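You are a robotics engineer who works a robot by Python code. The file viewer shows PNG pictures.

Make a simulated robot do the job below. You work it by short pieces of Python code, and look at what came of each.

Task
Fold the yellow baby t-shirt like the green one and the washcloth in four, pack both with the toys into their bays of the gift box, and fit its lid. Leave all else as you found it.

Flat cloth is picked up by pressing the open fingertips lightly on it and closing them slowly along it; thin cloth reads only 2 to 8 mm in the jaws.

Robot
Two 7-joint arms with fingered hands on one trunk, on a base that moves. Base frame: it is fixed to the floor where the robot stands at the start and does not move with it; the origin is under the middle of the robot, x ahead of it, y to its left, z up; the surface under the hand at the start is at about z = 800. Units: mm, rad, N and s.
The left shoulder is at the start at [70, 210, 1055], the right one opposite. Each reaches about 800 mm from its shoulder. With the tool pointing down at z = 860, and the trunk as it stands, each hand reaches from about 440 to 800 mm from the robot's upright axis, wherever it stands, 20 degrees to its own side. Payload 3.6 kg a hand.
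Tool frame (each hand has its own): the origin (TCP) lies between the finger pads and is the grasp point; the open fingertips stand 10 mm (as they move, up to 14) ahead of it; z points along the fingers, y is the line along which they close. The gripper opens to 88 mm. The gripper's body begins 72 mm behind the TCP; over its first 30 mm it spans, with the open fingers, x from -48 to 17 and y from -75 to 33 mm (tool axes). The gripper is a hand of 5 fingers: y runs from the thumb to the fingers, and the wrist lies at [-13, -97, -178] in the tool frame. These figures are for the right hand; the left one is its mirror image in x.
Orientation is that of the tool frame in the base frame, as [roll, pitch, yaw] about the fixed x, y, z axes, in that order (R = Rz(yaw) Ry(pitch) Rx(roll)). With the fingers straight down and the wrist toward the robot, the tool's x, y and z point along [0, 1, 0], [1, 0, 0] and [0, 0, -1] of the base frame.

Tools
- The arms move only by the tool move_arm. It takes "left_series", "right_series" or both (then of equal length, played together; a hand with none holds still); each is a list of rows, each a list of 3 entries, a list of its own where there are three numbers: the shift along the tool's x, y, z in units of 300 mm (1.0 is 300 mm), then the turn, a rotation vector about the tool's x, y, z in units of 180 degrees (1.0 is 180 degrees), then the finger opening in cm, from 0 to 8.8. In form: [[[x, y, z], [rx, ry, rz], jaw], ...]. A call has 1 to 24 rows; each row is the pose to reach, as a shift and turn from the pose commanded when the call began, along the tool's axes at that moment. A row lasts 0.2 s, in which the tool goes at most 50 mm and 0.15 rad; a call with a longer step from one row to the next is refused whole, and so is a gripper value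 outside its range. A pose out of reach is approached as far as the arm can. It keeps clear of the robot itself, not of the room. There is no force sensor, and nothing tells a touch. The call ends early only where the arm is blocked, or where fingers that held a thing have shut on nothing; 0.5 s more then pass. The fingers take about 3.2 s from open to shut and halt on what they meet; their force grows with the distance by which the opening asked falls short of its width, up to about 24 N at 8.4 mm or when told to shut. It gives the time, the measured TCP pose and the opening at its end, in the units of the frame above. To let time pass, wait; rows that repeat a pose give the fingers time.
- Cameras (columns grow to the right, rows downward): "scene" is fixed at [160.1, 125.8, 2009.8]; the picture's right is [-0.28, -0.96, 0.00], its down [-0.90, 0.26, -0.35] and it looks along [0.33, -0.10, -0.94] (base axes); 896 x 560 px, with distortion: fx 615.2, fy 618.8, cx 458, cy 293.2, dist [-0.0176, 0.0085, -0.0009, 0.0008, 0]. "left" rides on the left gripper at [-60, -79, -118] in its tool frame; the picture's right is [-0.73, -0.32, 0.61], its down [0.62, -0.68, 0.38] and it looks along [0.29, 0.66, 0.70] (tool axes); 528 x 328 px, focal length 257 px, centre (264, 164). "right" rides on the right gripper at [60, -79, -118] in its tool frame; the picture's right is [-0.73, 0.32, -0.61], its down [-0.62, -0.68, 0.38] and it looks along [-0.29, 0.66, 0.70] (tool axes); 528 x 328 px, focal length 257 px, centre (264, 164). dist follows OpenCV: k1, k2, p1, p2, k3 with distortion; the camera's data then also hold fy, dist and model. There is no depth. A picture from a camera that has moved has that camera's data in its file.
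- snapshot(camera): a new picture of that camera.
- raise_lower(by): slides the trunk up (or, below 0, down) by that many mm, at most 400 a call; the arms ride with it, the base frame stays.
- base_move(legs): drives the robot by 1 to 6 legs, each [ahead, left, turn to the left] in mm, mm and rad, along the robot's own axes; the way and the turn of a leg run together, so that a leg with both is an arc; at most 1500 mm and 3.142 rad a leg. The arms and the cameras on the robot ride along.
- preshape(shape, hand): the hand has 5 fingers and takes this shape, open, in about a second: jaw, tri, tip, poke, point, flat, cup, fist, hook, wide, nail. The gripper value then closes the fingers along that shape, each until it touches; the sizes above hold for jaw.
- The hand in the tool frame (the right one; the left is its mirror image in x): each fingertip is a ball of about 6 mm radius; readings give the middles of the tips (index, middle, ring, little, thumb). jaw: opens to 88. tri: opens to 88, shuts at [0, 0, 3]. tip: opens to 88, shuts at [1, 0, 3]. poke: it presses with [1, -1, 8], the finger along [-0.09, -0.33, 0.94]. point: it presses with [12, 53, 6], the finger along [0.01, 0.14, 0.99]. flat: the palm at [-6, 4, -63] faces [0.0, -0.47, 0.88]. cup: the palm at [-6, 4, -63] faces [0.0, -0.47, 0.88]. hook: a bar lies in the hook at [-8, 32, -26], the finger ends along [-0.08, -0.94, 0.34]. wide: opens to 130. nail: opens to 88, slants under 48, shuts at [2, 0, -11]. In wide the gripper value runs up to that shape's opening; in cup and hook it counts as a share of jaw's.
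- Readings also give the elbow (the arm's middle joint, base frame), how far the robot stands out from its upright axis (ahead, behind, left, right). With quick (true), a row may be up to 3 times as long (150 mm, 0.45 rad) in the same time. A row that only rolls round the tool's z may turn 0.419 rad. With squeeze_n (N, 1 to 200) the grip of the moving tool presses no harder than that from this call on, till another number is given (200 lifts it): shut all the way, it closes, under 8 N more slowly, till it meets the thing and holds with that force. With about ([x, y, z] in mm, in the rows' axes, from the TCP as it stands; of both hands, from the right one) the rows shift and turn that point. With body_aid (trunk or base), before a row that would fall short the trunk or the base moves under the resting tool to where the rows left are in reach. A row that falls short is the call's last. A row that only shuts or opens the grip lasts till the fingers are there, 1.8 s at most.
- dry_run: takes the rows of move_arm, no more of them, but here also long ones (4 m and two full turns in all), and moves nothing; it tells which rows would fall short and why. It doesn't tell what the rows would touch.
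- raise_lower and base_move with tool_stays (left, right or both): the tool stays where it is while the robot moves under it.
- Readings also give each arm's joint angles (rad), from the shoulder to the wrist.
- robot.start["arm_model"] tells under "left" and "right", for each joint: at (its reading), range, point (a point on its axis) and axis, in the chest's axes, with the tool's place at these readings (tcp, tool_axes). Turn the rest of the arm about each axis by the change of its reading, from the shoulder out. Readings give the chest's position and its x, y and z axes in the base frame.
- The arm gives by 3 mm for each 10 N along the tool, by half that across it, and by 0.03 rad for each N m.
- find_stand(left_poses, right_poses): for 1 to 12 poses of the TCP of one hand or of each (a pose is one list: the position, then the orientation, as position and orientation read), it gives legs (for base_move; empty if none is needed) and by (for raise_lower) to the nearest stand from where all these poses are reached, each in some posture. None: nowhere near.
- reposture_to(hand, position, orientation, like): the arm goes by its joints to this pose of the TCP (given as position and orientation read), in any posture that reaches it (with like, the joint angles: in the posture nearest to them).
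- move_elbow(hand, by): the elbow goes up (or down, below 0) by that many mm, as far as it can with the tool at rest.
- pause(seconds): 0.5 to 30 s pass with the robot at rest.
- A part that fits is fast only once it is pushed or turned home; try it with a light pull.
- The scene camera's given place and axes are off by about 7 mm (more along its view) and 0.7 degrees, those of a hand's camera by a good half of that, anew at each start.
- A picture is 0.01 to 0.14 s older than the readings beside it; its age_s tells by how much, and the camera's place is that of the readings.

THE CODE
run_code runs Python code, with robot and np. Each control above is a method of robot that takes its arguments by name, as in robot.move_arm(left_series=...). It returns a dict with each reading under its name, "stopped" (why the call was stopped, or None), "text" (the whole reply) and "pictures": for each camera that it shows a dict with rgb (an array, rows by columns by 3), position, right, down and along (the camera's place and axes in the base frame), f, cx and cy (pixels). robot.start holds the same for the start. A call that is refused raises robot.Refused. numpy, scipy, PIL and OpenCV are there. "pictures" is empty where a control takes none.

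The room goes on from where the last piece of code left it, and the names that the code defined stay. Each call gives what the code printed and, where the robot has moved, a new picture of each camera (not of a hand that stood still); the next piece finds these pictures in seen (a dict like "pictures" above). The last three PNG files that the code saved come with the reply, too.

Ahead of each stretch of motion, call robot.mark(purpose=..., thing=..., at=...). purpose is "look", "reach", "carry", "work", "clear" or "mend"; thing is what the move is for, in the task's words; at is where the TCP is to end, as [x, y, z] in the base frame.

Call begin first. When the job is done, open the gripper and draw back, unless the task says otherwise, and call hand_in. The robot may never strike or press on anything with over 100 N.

Request:
begin()

```text
The code runs in /workdir/runs/start0.
time_s: 0.0
left_position: [499.3, 272.2, 905.7]
left_orientation: [-3.14, 0.0, 1.571]
left_opening: 87.7
left_shape: jaw
left_fingertips: [[-5.1, 49.0, 2.0], [8.3, 49.9, 2.9], [22.9, 50.2, 0.3], [35.8, 48.3, -15.6], [0.5, -49.8, 1.0]]
left_joint angles: [1.749, 1.246, -1.672, 2.136, 1.129, -1.204, 0.983]
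left_elbow: [194.0, 492.0, 1075.0]
right_position: [541.6, -111.8, 985.8]
right_orientation: [-3.142, 0.002, 1.574]
right_opening: 87.7
right_shape: jaw
right_fingertips: [[4.7, 48.9, 1.8], [-8.7, 48.8, 2.3], [-23.0, 49.7, -0.7], [-35.5, 48.1, -16.1], [0.5, -49.5, 1.5]]
right_joint angles: [2.18, 0.648, -1.972, 1.895, -1.745, 1.178, -1.855]
right_elbow: [290.0, -374.0, 1195.0]
trunk travel left (down, up): [-591.0, 349.0]
robot x, y, heading: [-0.8, -1.7, 0.004]
stands out: [600.0, 270.0, 560.0, 440.0]
chest position: [2.8, 0.7, 1055.3]
chest axes: [[1.0, 0.0, -0.0027], [0.0, 1.0, -0.0006], [0.0027, 0.0006, 1.0]]
at 0 s; pictures: scene, right, left
```

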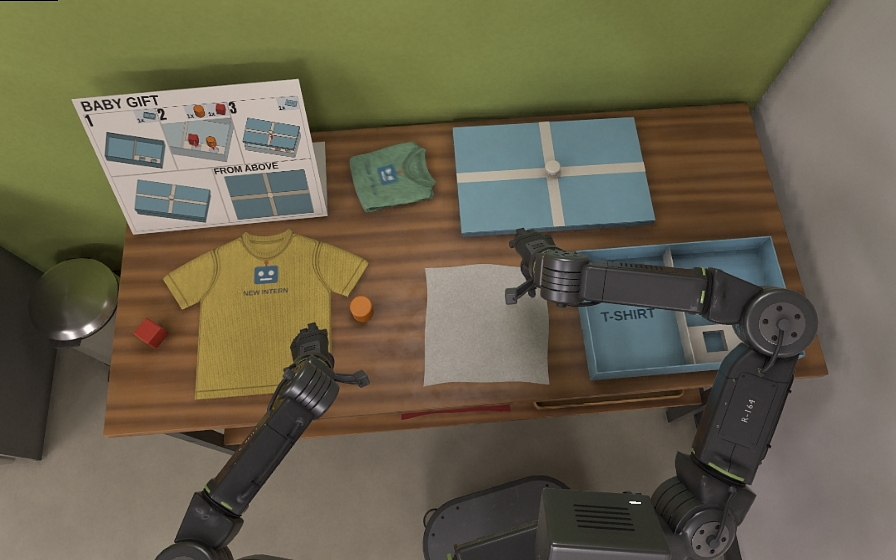

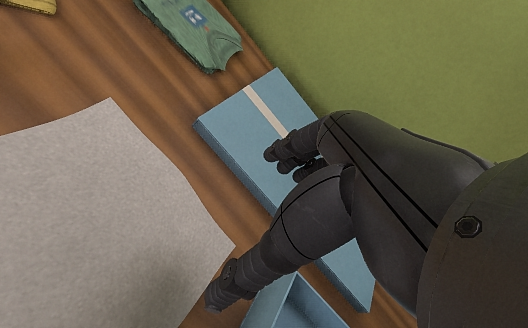

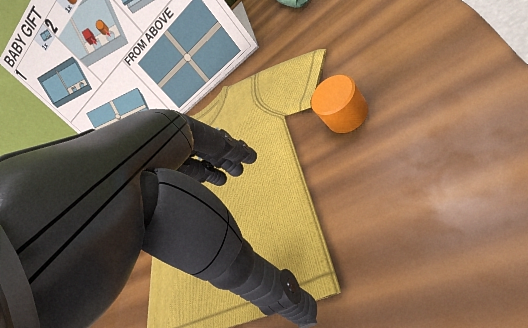

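```python
import numpy as np, cv2
from PIL import Image
st=robot.start
print(st.keys())
P=st['pictures']
for k,v in P.items():
    print(k,{a:b for a,b in v.items() if a!='rgb'})
print(st['arm_model'])
def crop(img,box,s,name):
    im=Image.fromarray(img).crop(box)
    im=im.resize((int(im.width*s),int(im.height*s)),Image.LANCZOS); im.save(name)
sc=P['scene']['rgb']
crop(sc,(60,65,340,245),5,'a.png')
crop(sc,(330,120,460,230),8,'b.png')
crop(sc,(560,210,840,400),5,'c.png')
```

```text
dict_keys(['stopped', 'text', 'time_s', 'left_position', 'left_orientation', 'left_opening', 'left_shape', 'left_fingertips', 'left_joint angles', 'left_elbow', 'right_position', 'right_orientation', 'right_opening', 'right_shape', 'right_fingertips', 'right_joint angles', 'right_elbow', 'trunk travel left (down, up)', 'robot x, y, heading', 'stands out', 'chest position', 'chest axes', 'pictures', 'arm_model'])
scene {'position': array([ 160.1,  125.8, 2009.8]), 'right': array([-0.282 , -0.9594,  0.    ]), 'down': array([-0.8996,  0.2645, -0.3474]), 'along': array([ 0.3333, -0.098 , -0.9377]), 'f': 615.2, 'cx': 458.0, 'cy': 293.2, 'fy': 618.8, 'dist': array([-0.0176,  0.0085, -0.0009,  0.0008,  0.    ]), 'model': 'radial', 'age_s': 0.087}
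right {'position': array([ 461.8,  -52.1, 1102.8]), 'right': array([ 0.3255, -0.7246,  0.6075]), 'down': array([-0.6787, -0.6263, -0.3835]), 'along': array([ 0.6584, -0.2874, -0.6957]), 'f': 257.2, 'cx': 264.0, 'cy': 164.0, 'age_s': 0.031}
left {'position': array([ 419.4,  213. , 1023.5]), 'right': array([-0.3228, -0.7263, -0.6069]), 'down': array([-0.6833,  0.6225, -0.3816]), 'along': array([ 0.6549,  0.2914, -0.6972]), 'f': 257.2, 'cx': 264.0, 'cy': 164.0, 'age_s': 0.055}
{'left': {'at': [1.74917, 1.24634, -1.6722, 2.13681, 1.12975, -1.2048, 0.98192], 'range': [[-1.15192, 2.96706], [-0.40143, 2.56563], [-2.56563, 2.56563], [0.03491, 2.51327], [-2.86234, 2.86234], [-1.41372, 1.41372], [-3.00197, 3.00197]], 'point': [[67.2, 141.7, 0.4], [67.2, 209.6, 0.5], [96.1, 296.9, 5.8], [190.9, 491.1, 20.3], [272.1, 437.2, 25.4], [396.9, 283.5, 30.9], [430.2, 283.5, -12.9]], 'axis': [[0.0, -1.0, -0.0006], [-0.18, -0.0006, 0.9837], [-0.3136, -0.9478, -0.058], [0.0847, 0.0329, -0.9959], [-0.6301, 0.776, -0.028], [-0.6619, -0.5555, -0.5034], [-0.6048, -0.0011, 0.7964]], 'slides': [False, False, False, False, False, False, False], 'tcp': [494.4, 271.1, -146.5], 'tool_axes': [[-0.0008, 1.0, 0.0008], [1.0, 0.0008, 0.0037], [0.0037, 0.0008, -1.0]]}, 'right': {'at': [2.18027, 0.64752, -1.97257, 1.89508, -1.74603, 1.17827, -1.85563], 'range': [[-1.15192, 2.96706], [-0.40143, 2.56563], [-2.56563, 2.56563], [0.03491, 2.51327], [-2.86234, 2.86234], [-1.41372, 1.41372], [-3.00197, 3.00197]], 'point': [[67.2, -143.0, 0.2], [67.2, -210.9, 0.2], [127.3, -266.5, 42.3], [287.2, -374.7, 140.6], [352.1, -301.8, 139.6], [438.4, -125.9, 110.6], [471.8, -125.8, 66.9]], 'axis': [[0.0, -1.0, -0.0006], [0.5746, 0.0005, -0.8184], [0.6528, -0.6035, 0.4579], [-0.3357, 0.3114, 0.889], [0.4358, 0.888, -0.1465],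 [-0.7638, 0.2788, -0.5822], [0.6067, 0.002, -0.7949]], 'slides': [False, False, False, False, False, False, False], 'tcp': [536.4, -113.0, -66.6], 'tool_axes': [[-0.0031, 1.0, 0.0001], [1.0, 0.0031, 0.0061], [0.0061, 0.0001, -1.0]]}}
at 0 s; pictures: a.png, b.png, c.png
```

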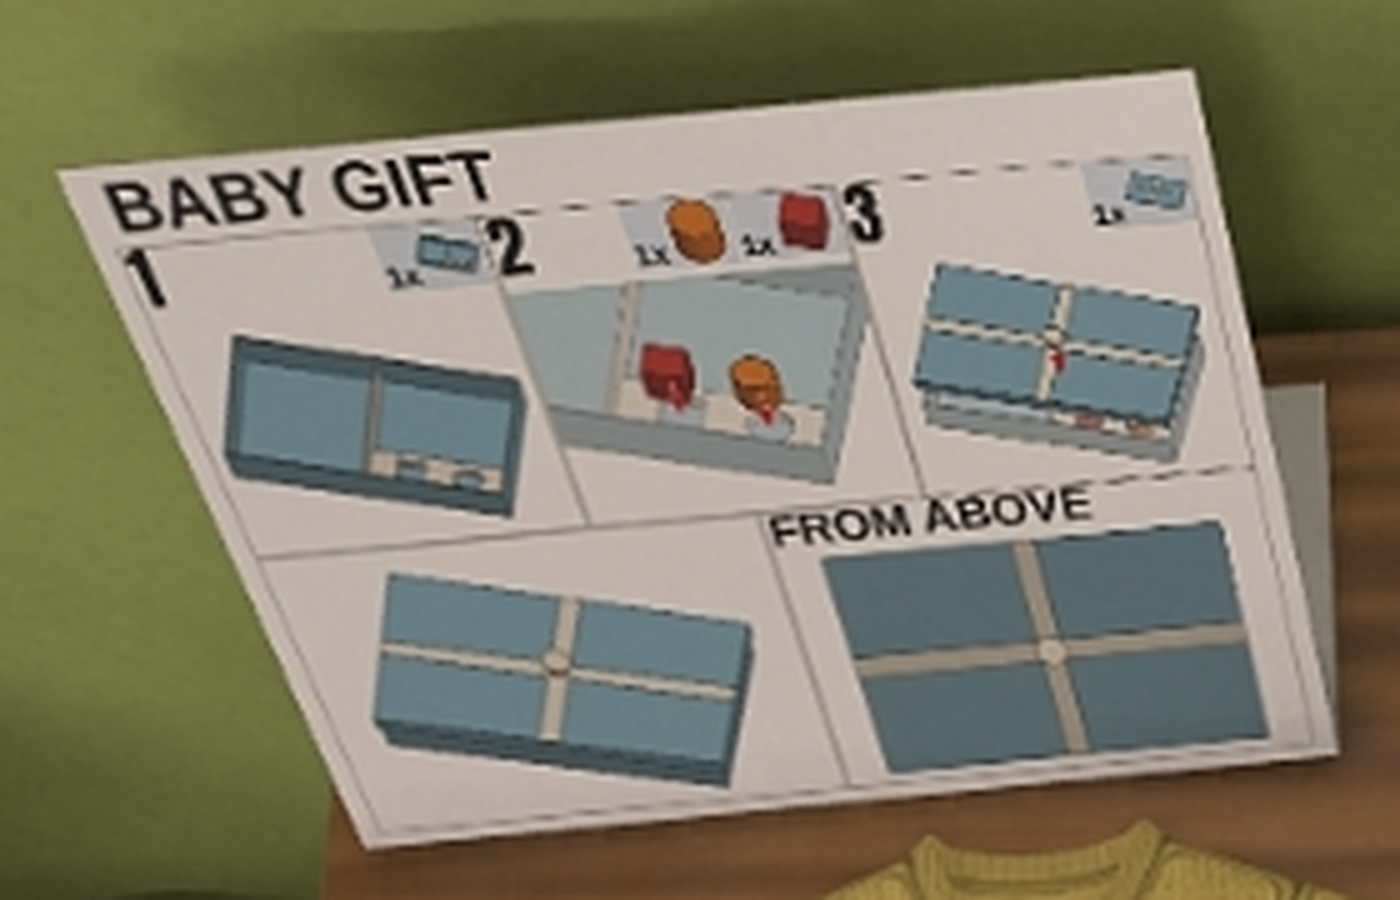

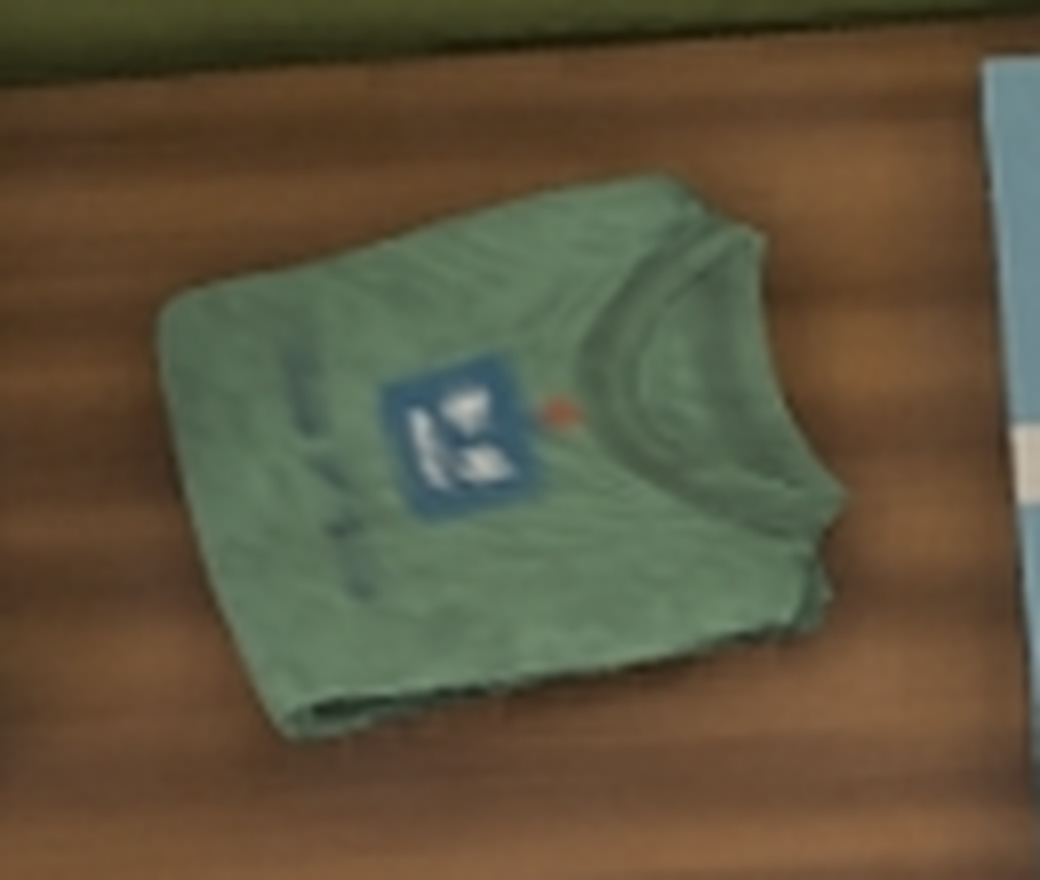

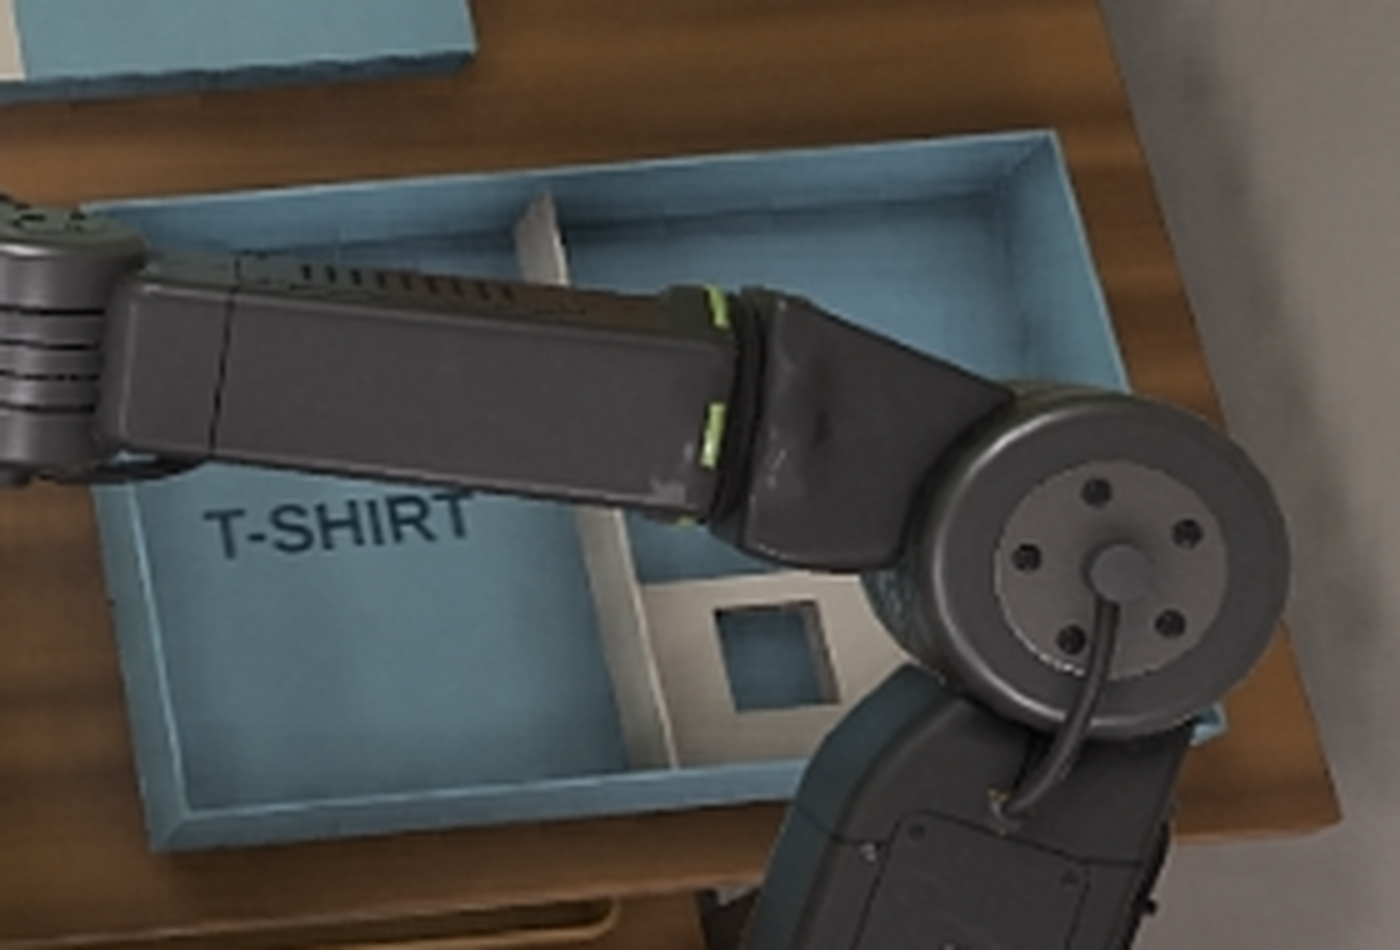

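```python
from scipy.spatial.transform import Rotation as Rot
def K(c): return np.array([[c['f'],0,c['cx']],[0,c.get('fy',c['f']),c['cy']],[0,0,1.]])
def Rc(c): return np.array([c['right'],c['down'],c['along']],float)
def proj(c,pts):
    pts=np.atleast_2d(np.array(pts,float))
    q=(pts-c['position'])@Rc(c).T
    x=q[:,0]/q[:,2]; y=q[:,1]/q[:,2]
    d=c.get('dist')
    if d is not None:
        k1,k2,p1,p2,k3=d; r2=x*x+y*y; f=1+k1*r2+k2*r2*r2+k3*r2**3
        x,y=x*f+2*p1*x*y+p2*(r2+2*x*x), y*f+p1*(r2+2*y*y)+2*p2*x*y
    u=c['f']*x+c['cx']; v=c.get('fy',c['f'])*y+c['cy']
    u[q[:,2]<=1]=-1e4
    return np.c_[u,v]
def ray(c,uv):
    uv=np.array(uv,float).reshape(-1,1,2)
    n=cv2.undistortPoints(uv,K(c),np.array(c.get('dist',np.zeros(5)),float)).reshape(-1,2)
    d=np.c_[n,np.ones(len(n))]@Rc(c)
    return d/np.linalg.norm(d,axis=1)[:,None]
def bp(c,uv,z=800):
    d=ray(c,uv); t=(z-c['position'][2])/d[:,2]
    r=c['position']+d*t[:,None]
    return r[0] if len(r)==1 else r
def tri(obs):
    A=np.zeros((3,3));b=np.zeros(3)
    for c,uv in obs:
        d=ray(c,uv)[0]; M=np.eye(3)-np.outer(d,d); A+=M;b+=M@c['position']
    p=np.linalg.solve(A,b)
    return p,[float(np.linalg.norm(np.cross(p-c['position'],ray(c,uv)[0]))) for c,uv in obs]
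def ortho(c,xr,yr,s=2,z=800,name=None,grid=50):
    xs=np.arange(xr[1],xr[0],-1/s); ys=np.arange(yr[1],yr[0],-1/s)
    X,Y=np.meshgrid(xs,ys,indexing='ij')
    uv=proj(c,np.c_[X.ravel(),Y.ravel(),np.full(X.size,z)]).astype(np.float32)
    im=cv2.remap(c['rgb'],uv[:,0].reshape(X.shape),uv[:,1].reshape(X.shape),cv2.INTER_CUBIC)
    im=np.ascontiguousarray(im)
    if grid:
        ov=im.copy()
        for x in range(int(np.ceil(xr[0]/grid))*grid,int(xr[1]),grid):
            r=int((xr[1]-x)*s); cv2.line(ov,(0,r),(im.shape[1],r),(255,255,255),1)
        for y in range(int(np.ceil(yr[0]/grid))*grid,int(yr[1]),grid):
            r=int((yr[1]-y)*s); cv2.line(ov,(r,0),(r,im.shape[0]),(255,255,255),1)
        im=cv2.addWeighted(im,.75,ov,.25,0)
        for x in range(int(np.ceil(xr[0]/grid))*grid,int(xr[1]),grid):
            r=int((xr[1]-x)*s); cv2.putText(im,str(x),(2,r-2),0,.4,(255,255,0),1)
        for y in range(int(np.ceil(yr[0]/grid))*grid,int(yr[1]),grid):
            r=int((yr[1]-y)*s); cv2.putText(im,str(y),(r+2,12),0,.4,(255,255,0),1)
    if name: Image.fromarray(im).save(name)
    return im
S0=P['scene']
ortho(S0,(100,1100),(-850,800),1,800,'a.png',100)
crop(sc,(120,210,400,420),5,'b.png')
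crop(P['right']['rgb'],(100,0,300,100),7,'c.png')
for n,uv in dict(tfl=(105,436),tfr=(828,374),tbr=(750,103),hemL=(195,399),collL=(243,236),collR=(291,231),w1=(425,267),w2=(424,386),w3=(549,383)).items(): print(n,bp(S0,uv).round())
```

```text
tfl [501. 741. 800.]
tfr [ 215. -665.  800.]
tbr [ 854. -801.  800.]
hemL [524. 562. 800.]
collL [849. 411. 800.]
collR [831. 308. 800.]
w1 [667.  50. 800.]
w2 [421. 119. 800.]
w3 [ 357. -121.  800.]
at 0 s; pictures: a.png, b.png, c.png
```

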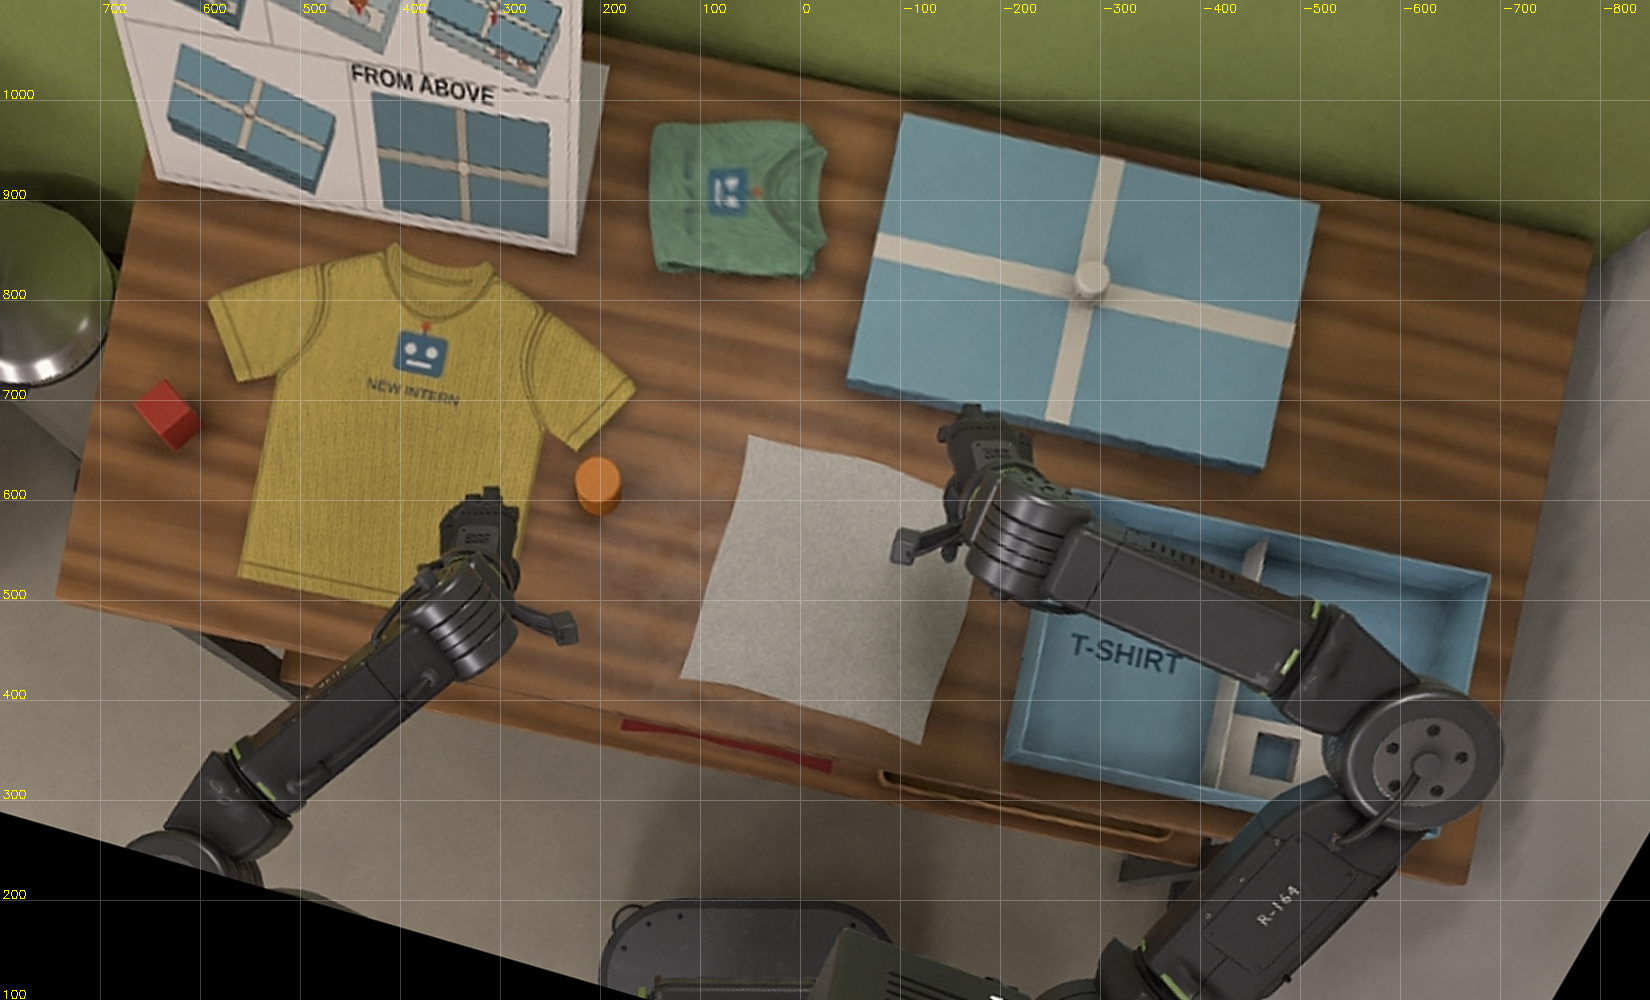

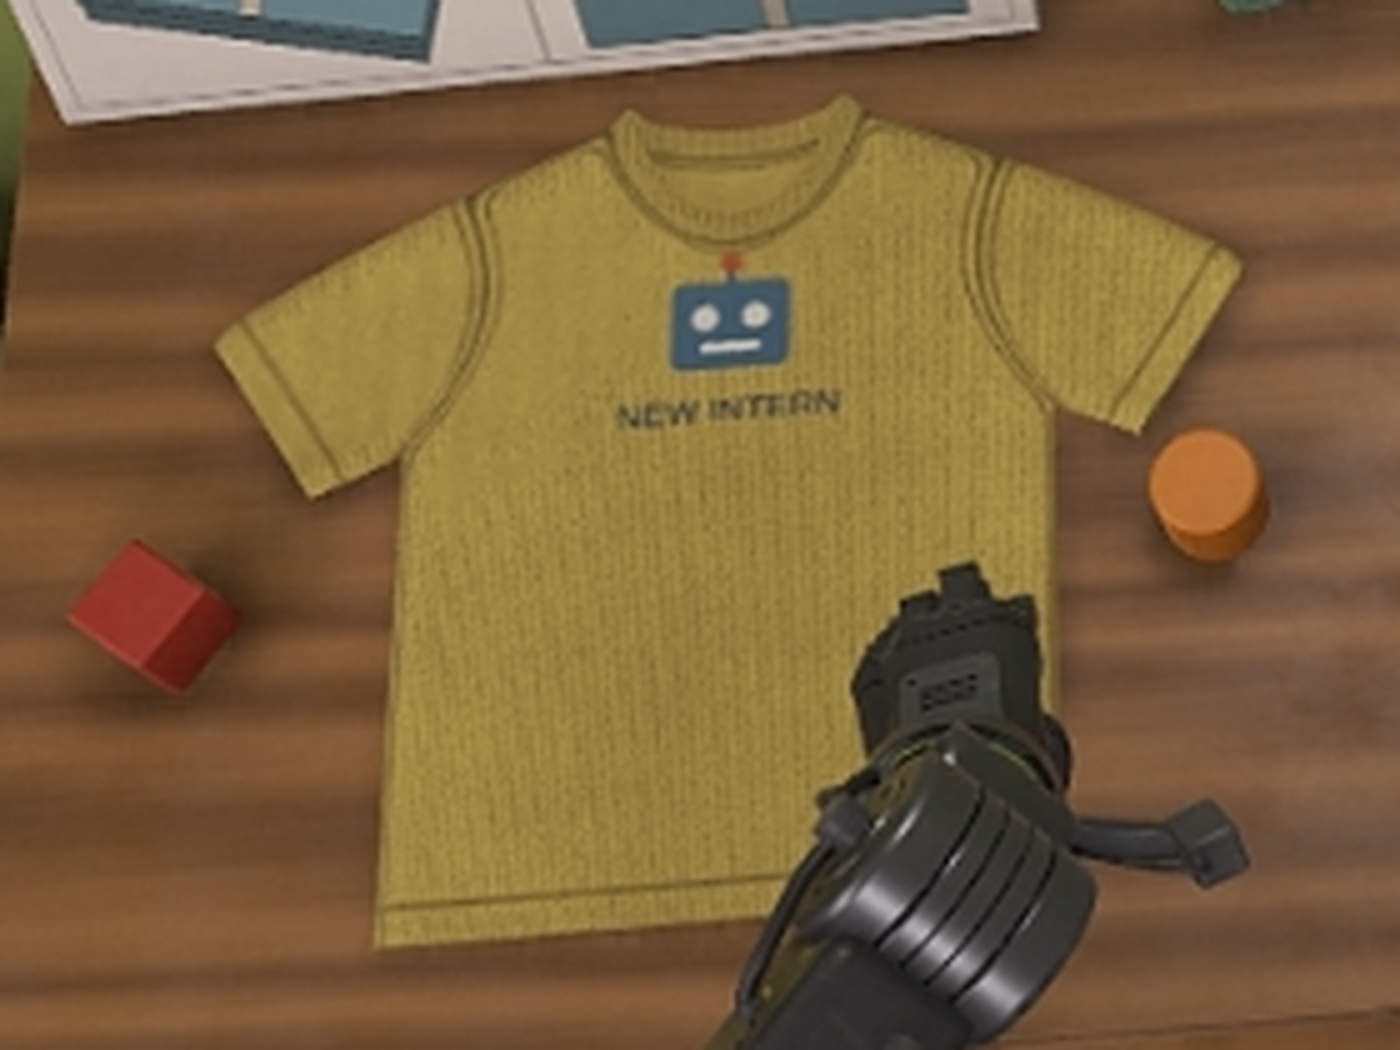

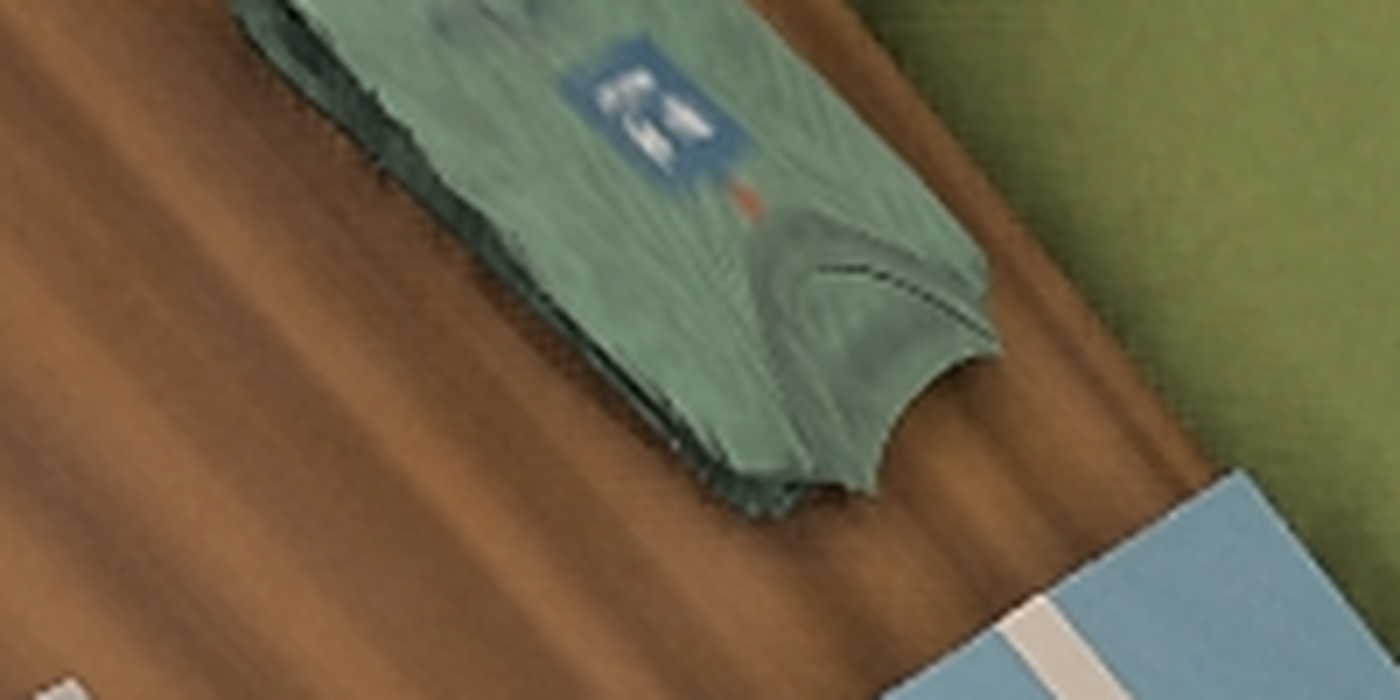

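```python
L0=P['left'];R0=P['right']
crop(L0['rgb'],(190,30,390,150),7,'a.png')
crop(L0['rgb'],(140,220,360,328),7,'b.png')
crop(R0['rgb'],(0,0,300,328),4,'c.png')
print(tri([(S0,(368.3,263)),(L0,(325.5,49.5))]))
print(tri([(S0,(348,296.6)),(L0,(312,109))]))
print(tri([(S0,(330.8,291)),(L0,(286,115.5))]))
print(tri([(S0,(425,267.5)),(R0,(110,97))]))
print(tri([(S0,(361,306.3)),(L0,(333,94))]))
```

```text
(array([707.11890319, 162.46044356, 804.69030407]), [1.4694423847024607, 1.4694423847023688])
(array([648.20697246, 221.35579241, 798.62741625]), [1.3484626986711534, 1.3484626986710653])
(array([671.1297671 , 252.520951  , 798.05402438]), [2.256453362755979, 2.2564533627558916])
(array([670.83011817,  49.4501087 , 788.72781381]), [0.5384623040720884, 0.5384623040723878])
(array([603.76548882, 197.0472381 , 839.43005196]), [1.8945276369212178, 1.8945276369212594])
at 0 s; pictures: a.png, b.png, c.png
```

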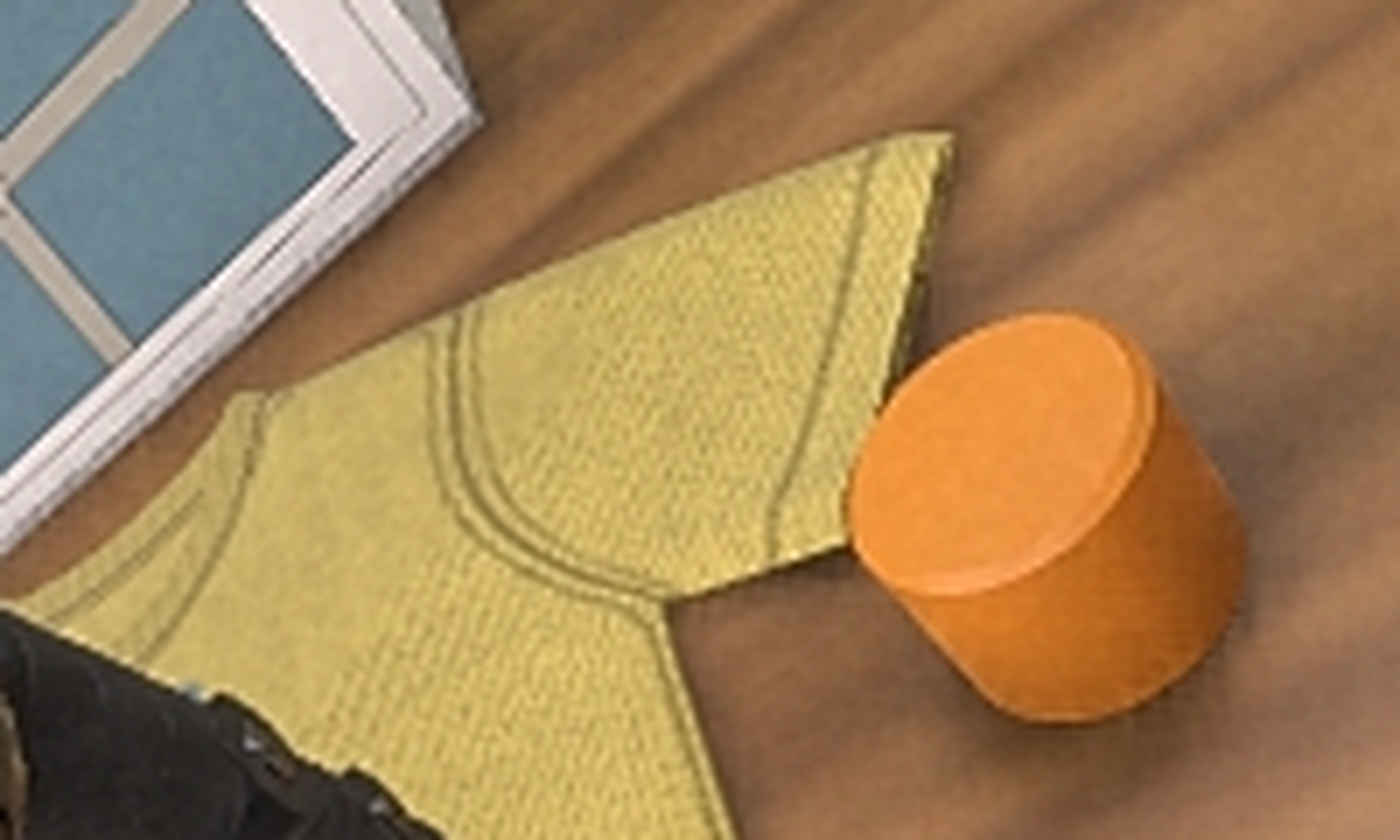

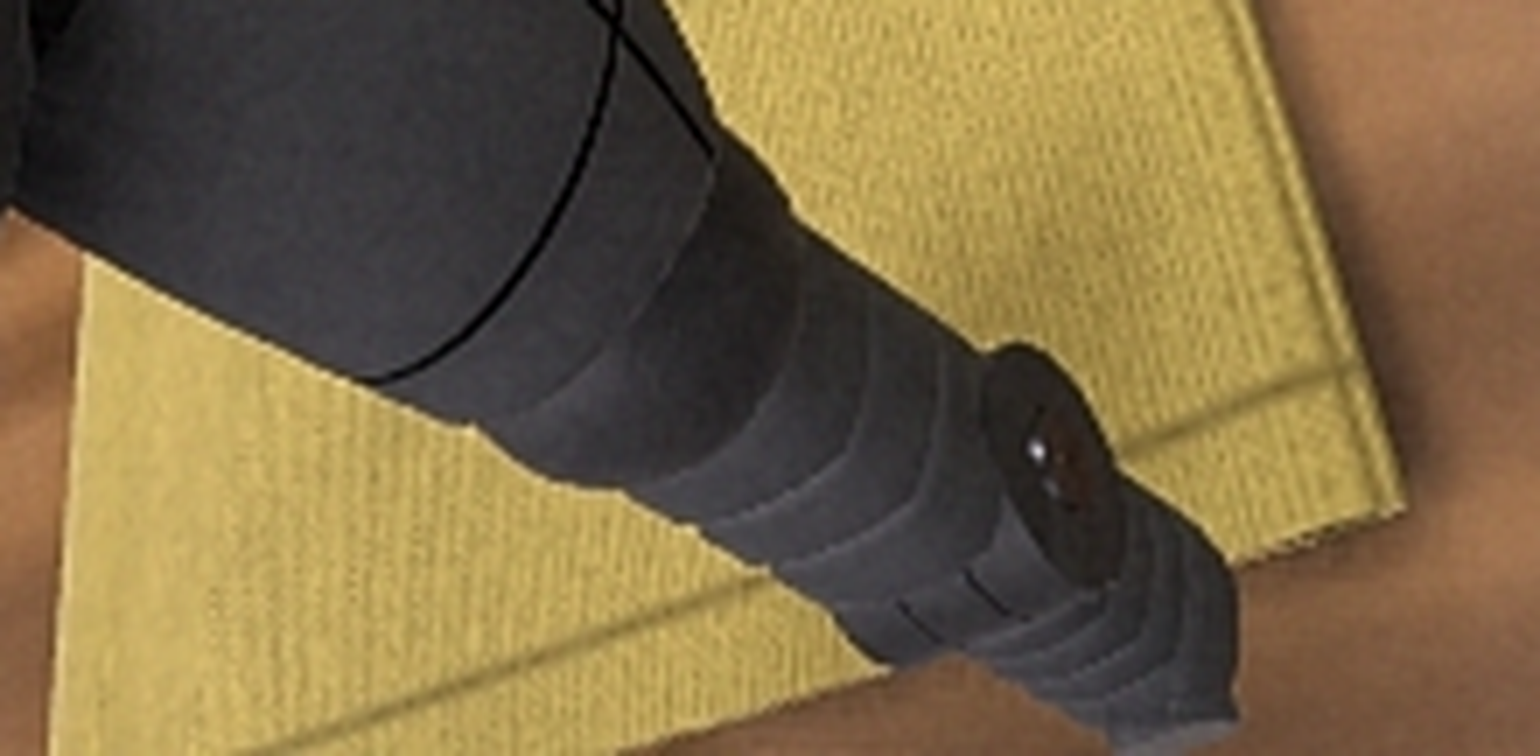

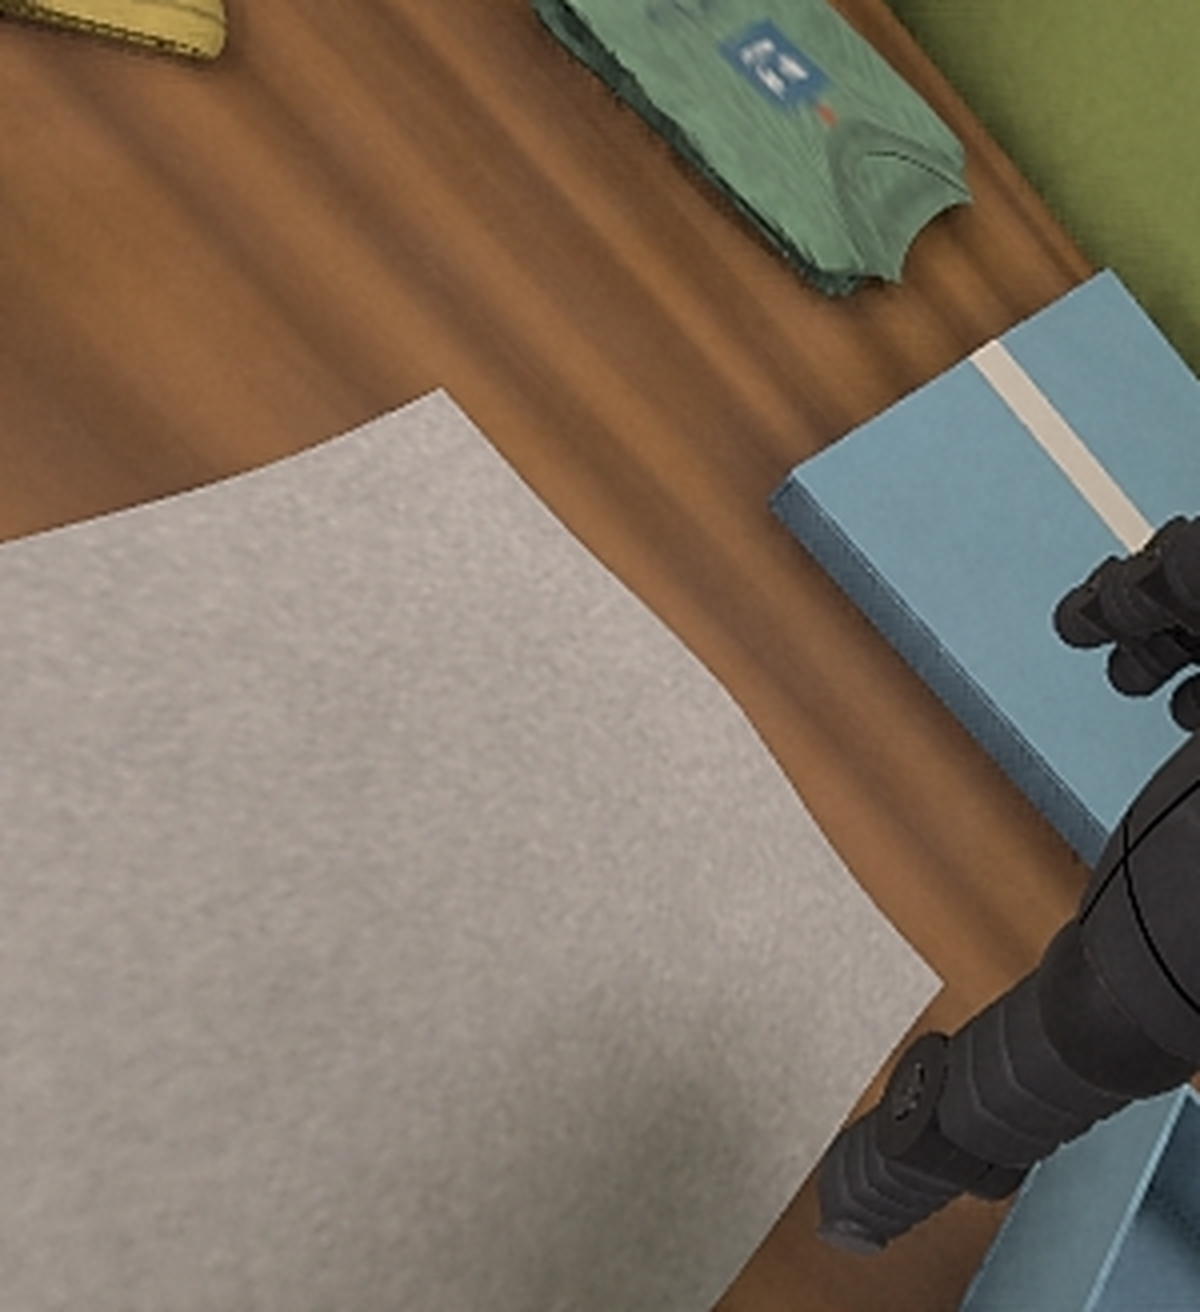

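```python
AM=st['arm_model']
TH=np.arctan2(-286,1406)
U=np.array([np.cos(TH),np.sin(TH),0]);V=np.array([-np.sin(TH),np.cos(TH),0]);Z=np.array([0,0,1.])
TB=np.c_[U,V,Z]   # table->base
def W(u,v,z): return TB@np.array([u,v,z],float)
def T(p): return np.array(p,float)@TB
def Rtool(yaw,tilt=0,side=0):
    # yaw(deg): direction of tool y in table frame; tilt>0: tool z leans toward +y(tool) (fingers forward); side: about tool y
    a=np.radians(yaw)+TH
    y=np.array([np.cos(a),np.sin(a),0]);z=np.array([0,0,-1.]);x=np.cross(y,z)
    return np.c_[x,y,z]@Rot.from_rotvec([-np.radians(tilt),0,0]).as_matrix()@Rot.from_rotvec([0,np.radians(side),0]).as_matrix()
def rod(a,t):
    Kx=np.array([[0,-a[2],a[1]],[a[2],0,-a[0]],[-a[1],a[0],0]]); return np.eye(3)+np.sin(t)*Kx+(1-np.cos(t))*Kx@Kx
MM={h:dict(at=np.array(AM[h]['at']),rg=np.array(AM[h]['range']),pt=np.array(AM[h]['point']),ax=np.array(AM[h]['axis'])/np.linalg.norm(AM[h]['axis'],axis=1)[:,None],tcp=np.array(AM[h]['tcp']),R=np.array(AM[h]['tool_axes']).T) for h in('left','right')}
def fk(h,q):
    m=MM[h];R=np.eye(3);t=np.zeros(3);ps=[];As=[]
    for i in range(7):
        ps.append(R@m['pt'][i]+t);As.append(R@m['ax'][i])
        r=rod(m['ax'][i],q[i]-m['at'][i]); t=t+R@(m['pt'][i]-r@m['pt'][i]); R=R@r
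    return R@m['tcp']+t,R@m['R'],np.array(ps),np.array(As)
def ik(h,p,R,q0,it=60):
    m=MM[h];q=np.array(q0,float);mid=m['rg'].mean(1);hw=(m['rg'][:,1]-m['rg'][:,0])/2
    for k in range(it):
        pp,RR,ps,As=fk(h,q)
        e=np.r_[(p-pp)/300,Rot.from_matrix(R@RR.T).as_rotvec()]
        J=np.r_[np.cross(As,pp-ps).T/300,As.T]
        Ji=J.T@np.linalg.inv(J@J.T+1e-3*np.eye(6))
        g=-((q-mid)/hw)**5*0.3*(k<it-10)
        dq=Ji@e+(np.eye(7)-Ji@J)@g
        n=np.abs(dq).max()
        if n>.3:dq*=.3/n
        q=np.clip(q+dq,m['rg'][:,0],m['rg'][:,1])
        if n<1e-3 and np.linalg.norm(e)<2e-3:break
    marg=np.minimum(q-m['rg'][:,0],m['rg'][:,1]-q)
    return q,np.linalg.norm(e)*300,marg,ps
def inchest(stand,p,R):
    u,v,hd,zc=stand; Rb=Rot.from_euler('z',np.radians(hd)+TH).as_matrix()
    return Rb.T@(p-W(u,v,zc)),Rb.T@R
def check(stand,h,poses,q0=None,vb=True):
    q=MM[h]['at'] if q0 is None else q0; worst=9
    for (u,v,z,*o) in poses:
        p,R=inchest(stand,W(u,v,z),Rtool(*o)); q,e,mg,ps=ik(h,p,R,q)
        s=mg.min() if e<3 else -e/100
        worst=min(worst,s)
        if vb: print(h,(u,v,z,*o),'err %.0f'%e,'marg %.2f j%d'%(mg.min(),mg.argmin()+1),q.round(2),'elb',ps[3].round())
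    return worst
for z in (150,250,350): print(z,[T(bp(S0,uv,z)).round() for uv in [(425,530),(450,497),(545,476),(580,490)]], [bp(S0,uv,z).round() for uv in [(425,530),(450,497),(545,476),(580,490)]])
print('legs',[T(bp(S0,uv,0)).round() for uv in [(165,432),(225,452),(668,420),(705,410),(668,398)]])
print('cab',[T(bp(S0,uv,z)).round() for uv,z in [((43,458),0),((55,345),0),((0,250),700),((75,300),650)]])
print('drawer',[T(bp(S0,uv,760)).round() for uv in [(225,446),(402,418),(510,410),(535,408),(682,398),(700,400)]])
sh=dict(hemL=(195,399.3),armL=(200.5,301.5),cuffL=(182.3,309.6),tipL=(163.2,279.2),shL=(213,250),colL=(245.5,232),colR=(289.3,229),shR=(320,241.5),tipR=(368.5,263),cuffR=(348,296.6),armR=(330.8,291))
for k,v in sh.items(): print(k,T(bp(S0,v,803)).round())
print('hemR',T(bp(L0,(341,293),803)).round(), 'armR',T(bp(L0,(285.3,115.8),803)).round(),'tipR',T(bp(L0,(326,49),803)).round(),'colR',T(bp(L0,(224,86.3),803)).round())
print(T(bp(S0,(147.5,331),840)),T(bp(S0,(361,306.3),840)))
crop(sc,(0,380,896,560),2,'a.png')
```

```text
150 [array([118., 250., 150.]), array([200., 173., 150.]), array([ 234., -108.,  150.]), array([ 187., -203.,  150.])] [array([165., 222., 150.]), array([231., 129., 150.]), array([ 208., -152.,  150.]), array([ 143., -237.,  150.])]
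250 [array([119., 245., 250.]), array([197., 172., 250.]), array([229., -94., 250.]), array([ 184., -184.,  250.])] [array([165., 217., 250.]), array([227., 129., 250.]), array([ 206., -137.,  250.]), array([ 144., -217.,  250.])]
350 [array([119., 240., 350.]), array([193., 171., 350.]), array([223., -79., 350.]), array([ 181., -165.,  350.])] [array([165., 212., 350.]), array([223., 129., 350.]), array([ 203., -122.,  350.]), array([ 145., -198.,  350.])]
legs [array([ 480., 1076.,    0.]), array([401., 879.,  -0.]), array([ 381., -550.,    0.]), array([ 402., -677.,    0.]), array([ 451., -564.,    0.])]
cab [array([ 429., 1462.,    0.]), array([ 803., 1475.,    0.]), array([ 813., 1178.,  700.]), array([ 693., 1016.,  650.])]
drawer [array([311., 606., 760.]), array([337., 251., 760.]), array([334.,  32., 760.]), array([334., -19., 760.]), array([ 328., -321.,  760.]), array([ 321., -357.,  760.])]
hemL [400. 654. 803.]
armL [605. 655. 803.]
cuffL [590. 692. 803.]
tipL [662. 737. 803.]
shL [720. 635. 803.]
colL [757. 566. 803.]
colR [756. 471. 803.]
shR [721. 404. 803.]
tipR [662. 301. 803.]
cuffR [589. 347. 803.]
armR [605. 382. 803.]
hemR [396. 379. 803.] armR [603. 378. 803.] tipR [663. 298. 803.] colR [753. 470. 803.]
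[536.44308651 741.74011871 840.        ] [552.36596943 315.27405423 840.        ]
at 0 s; pictures: a.png
```

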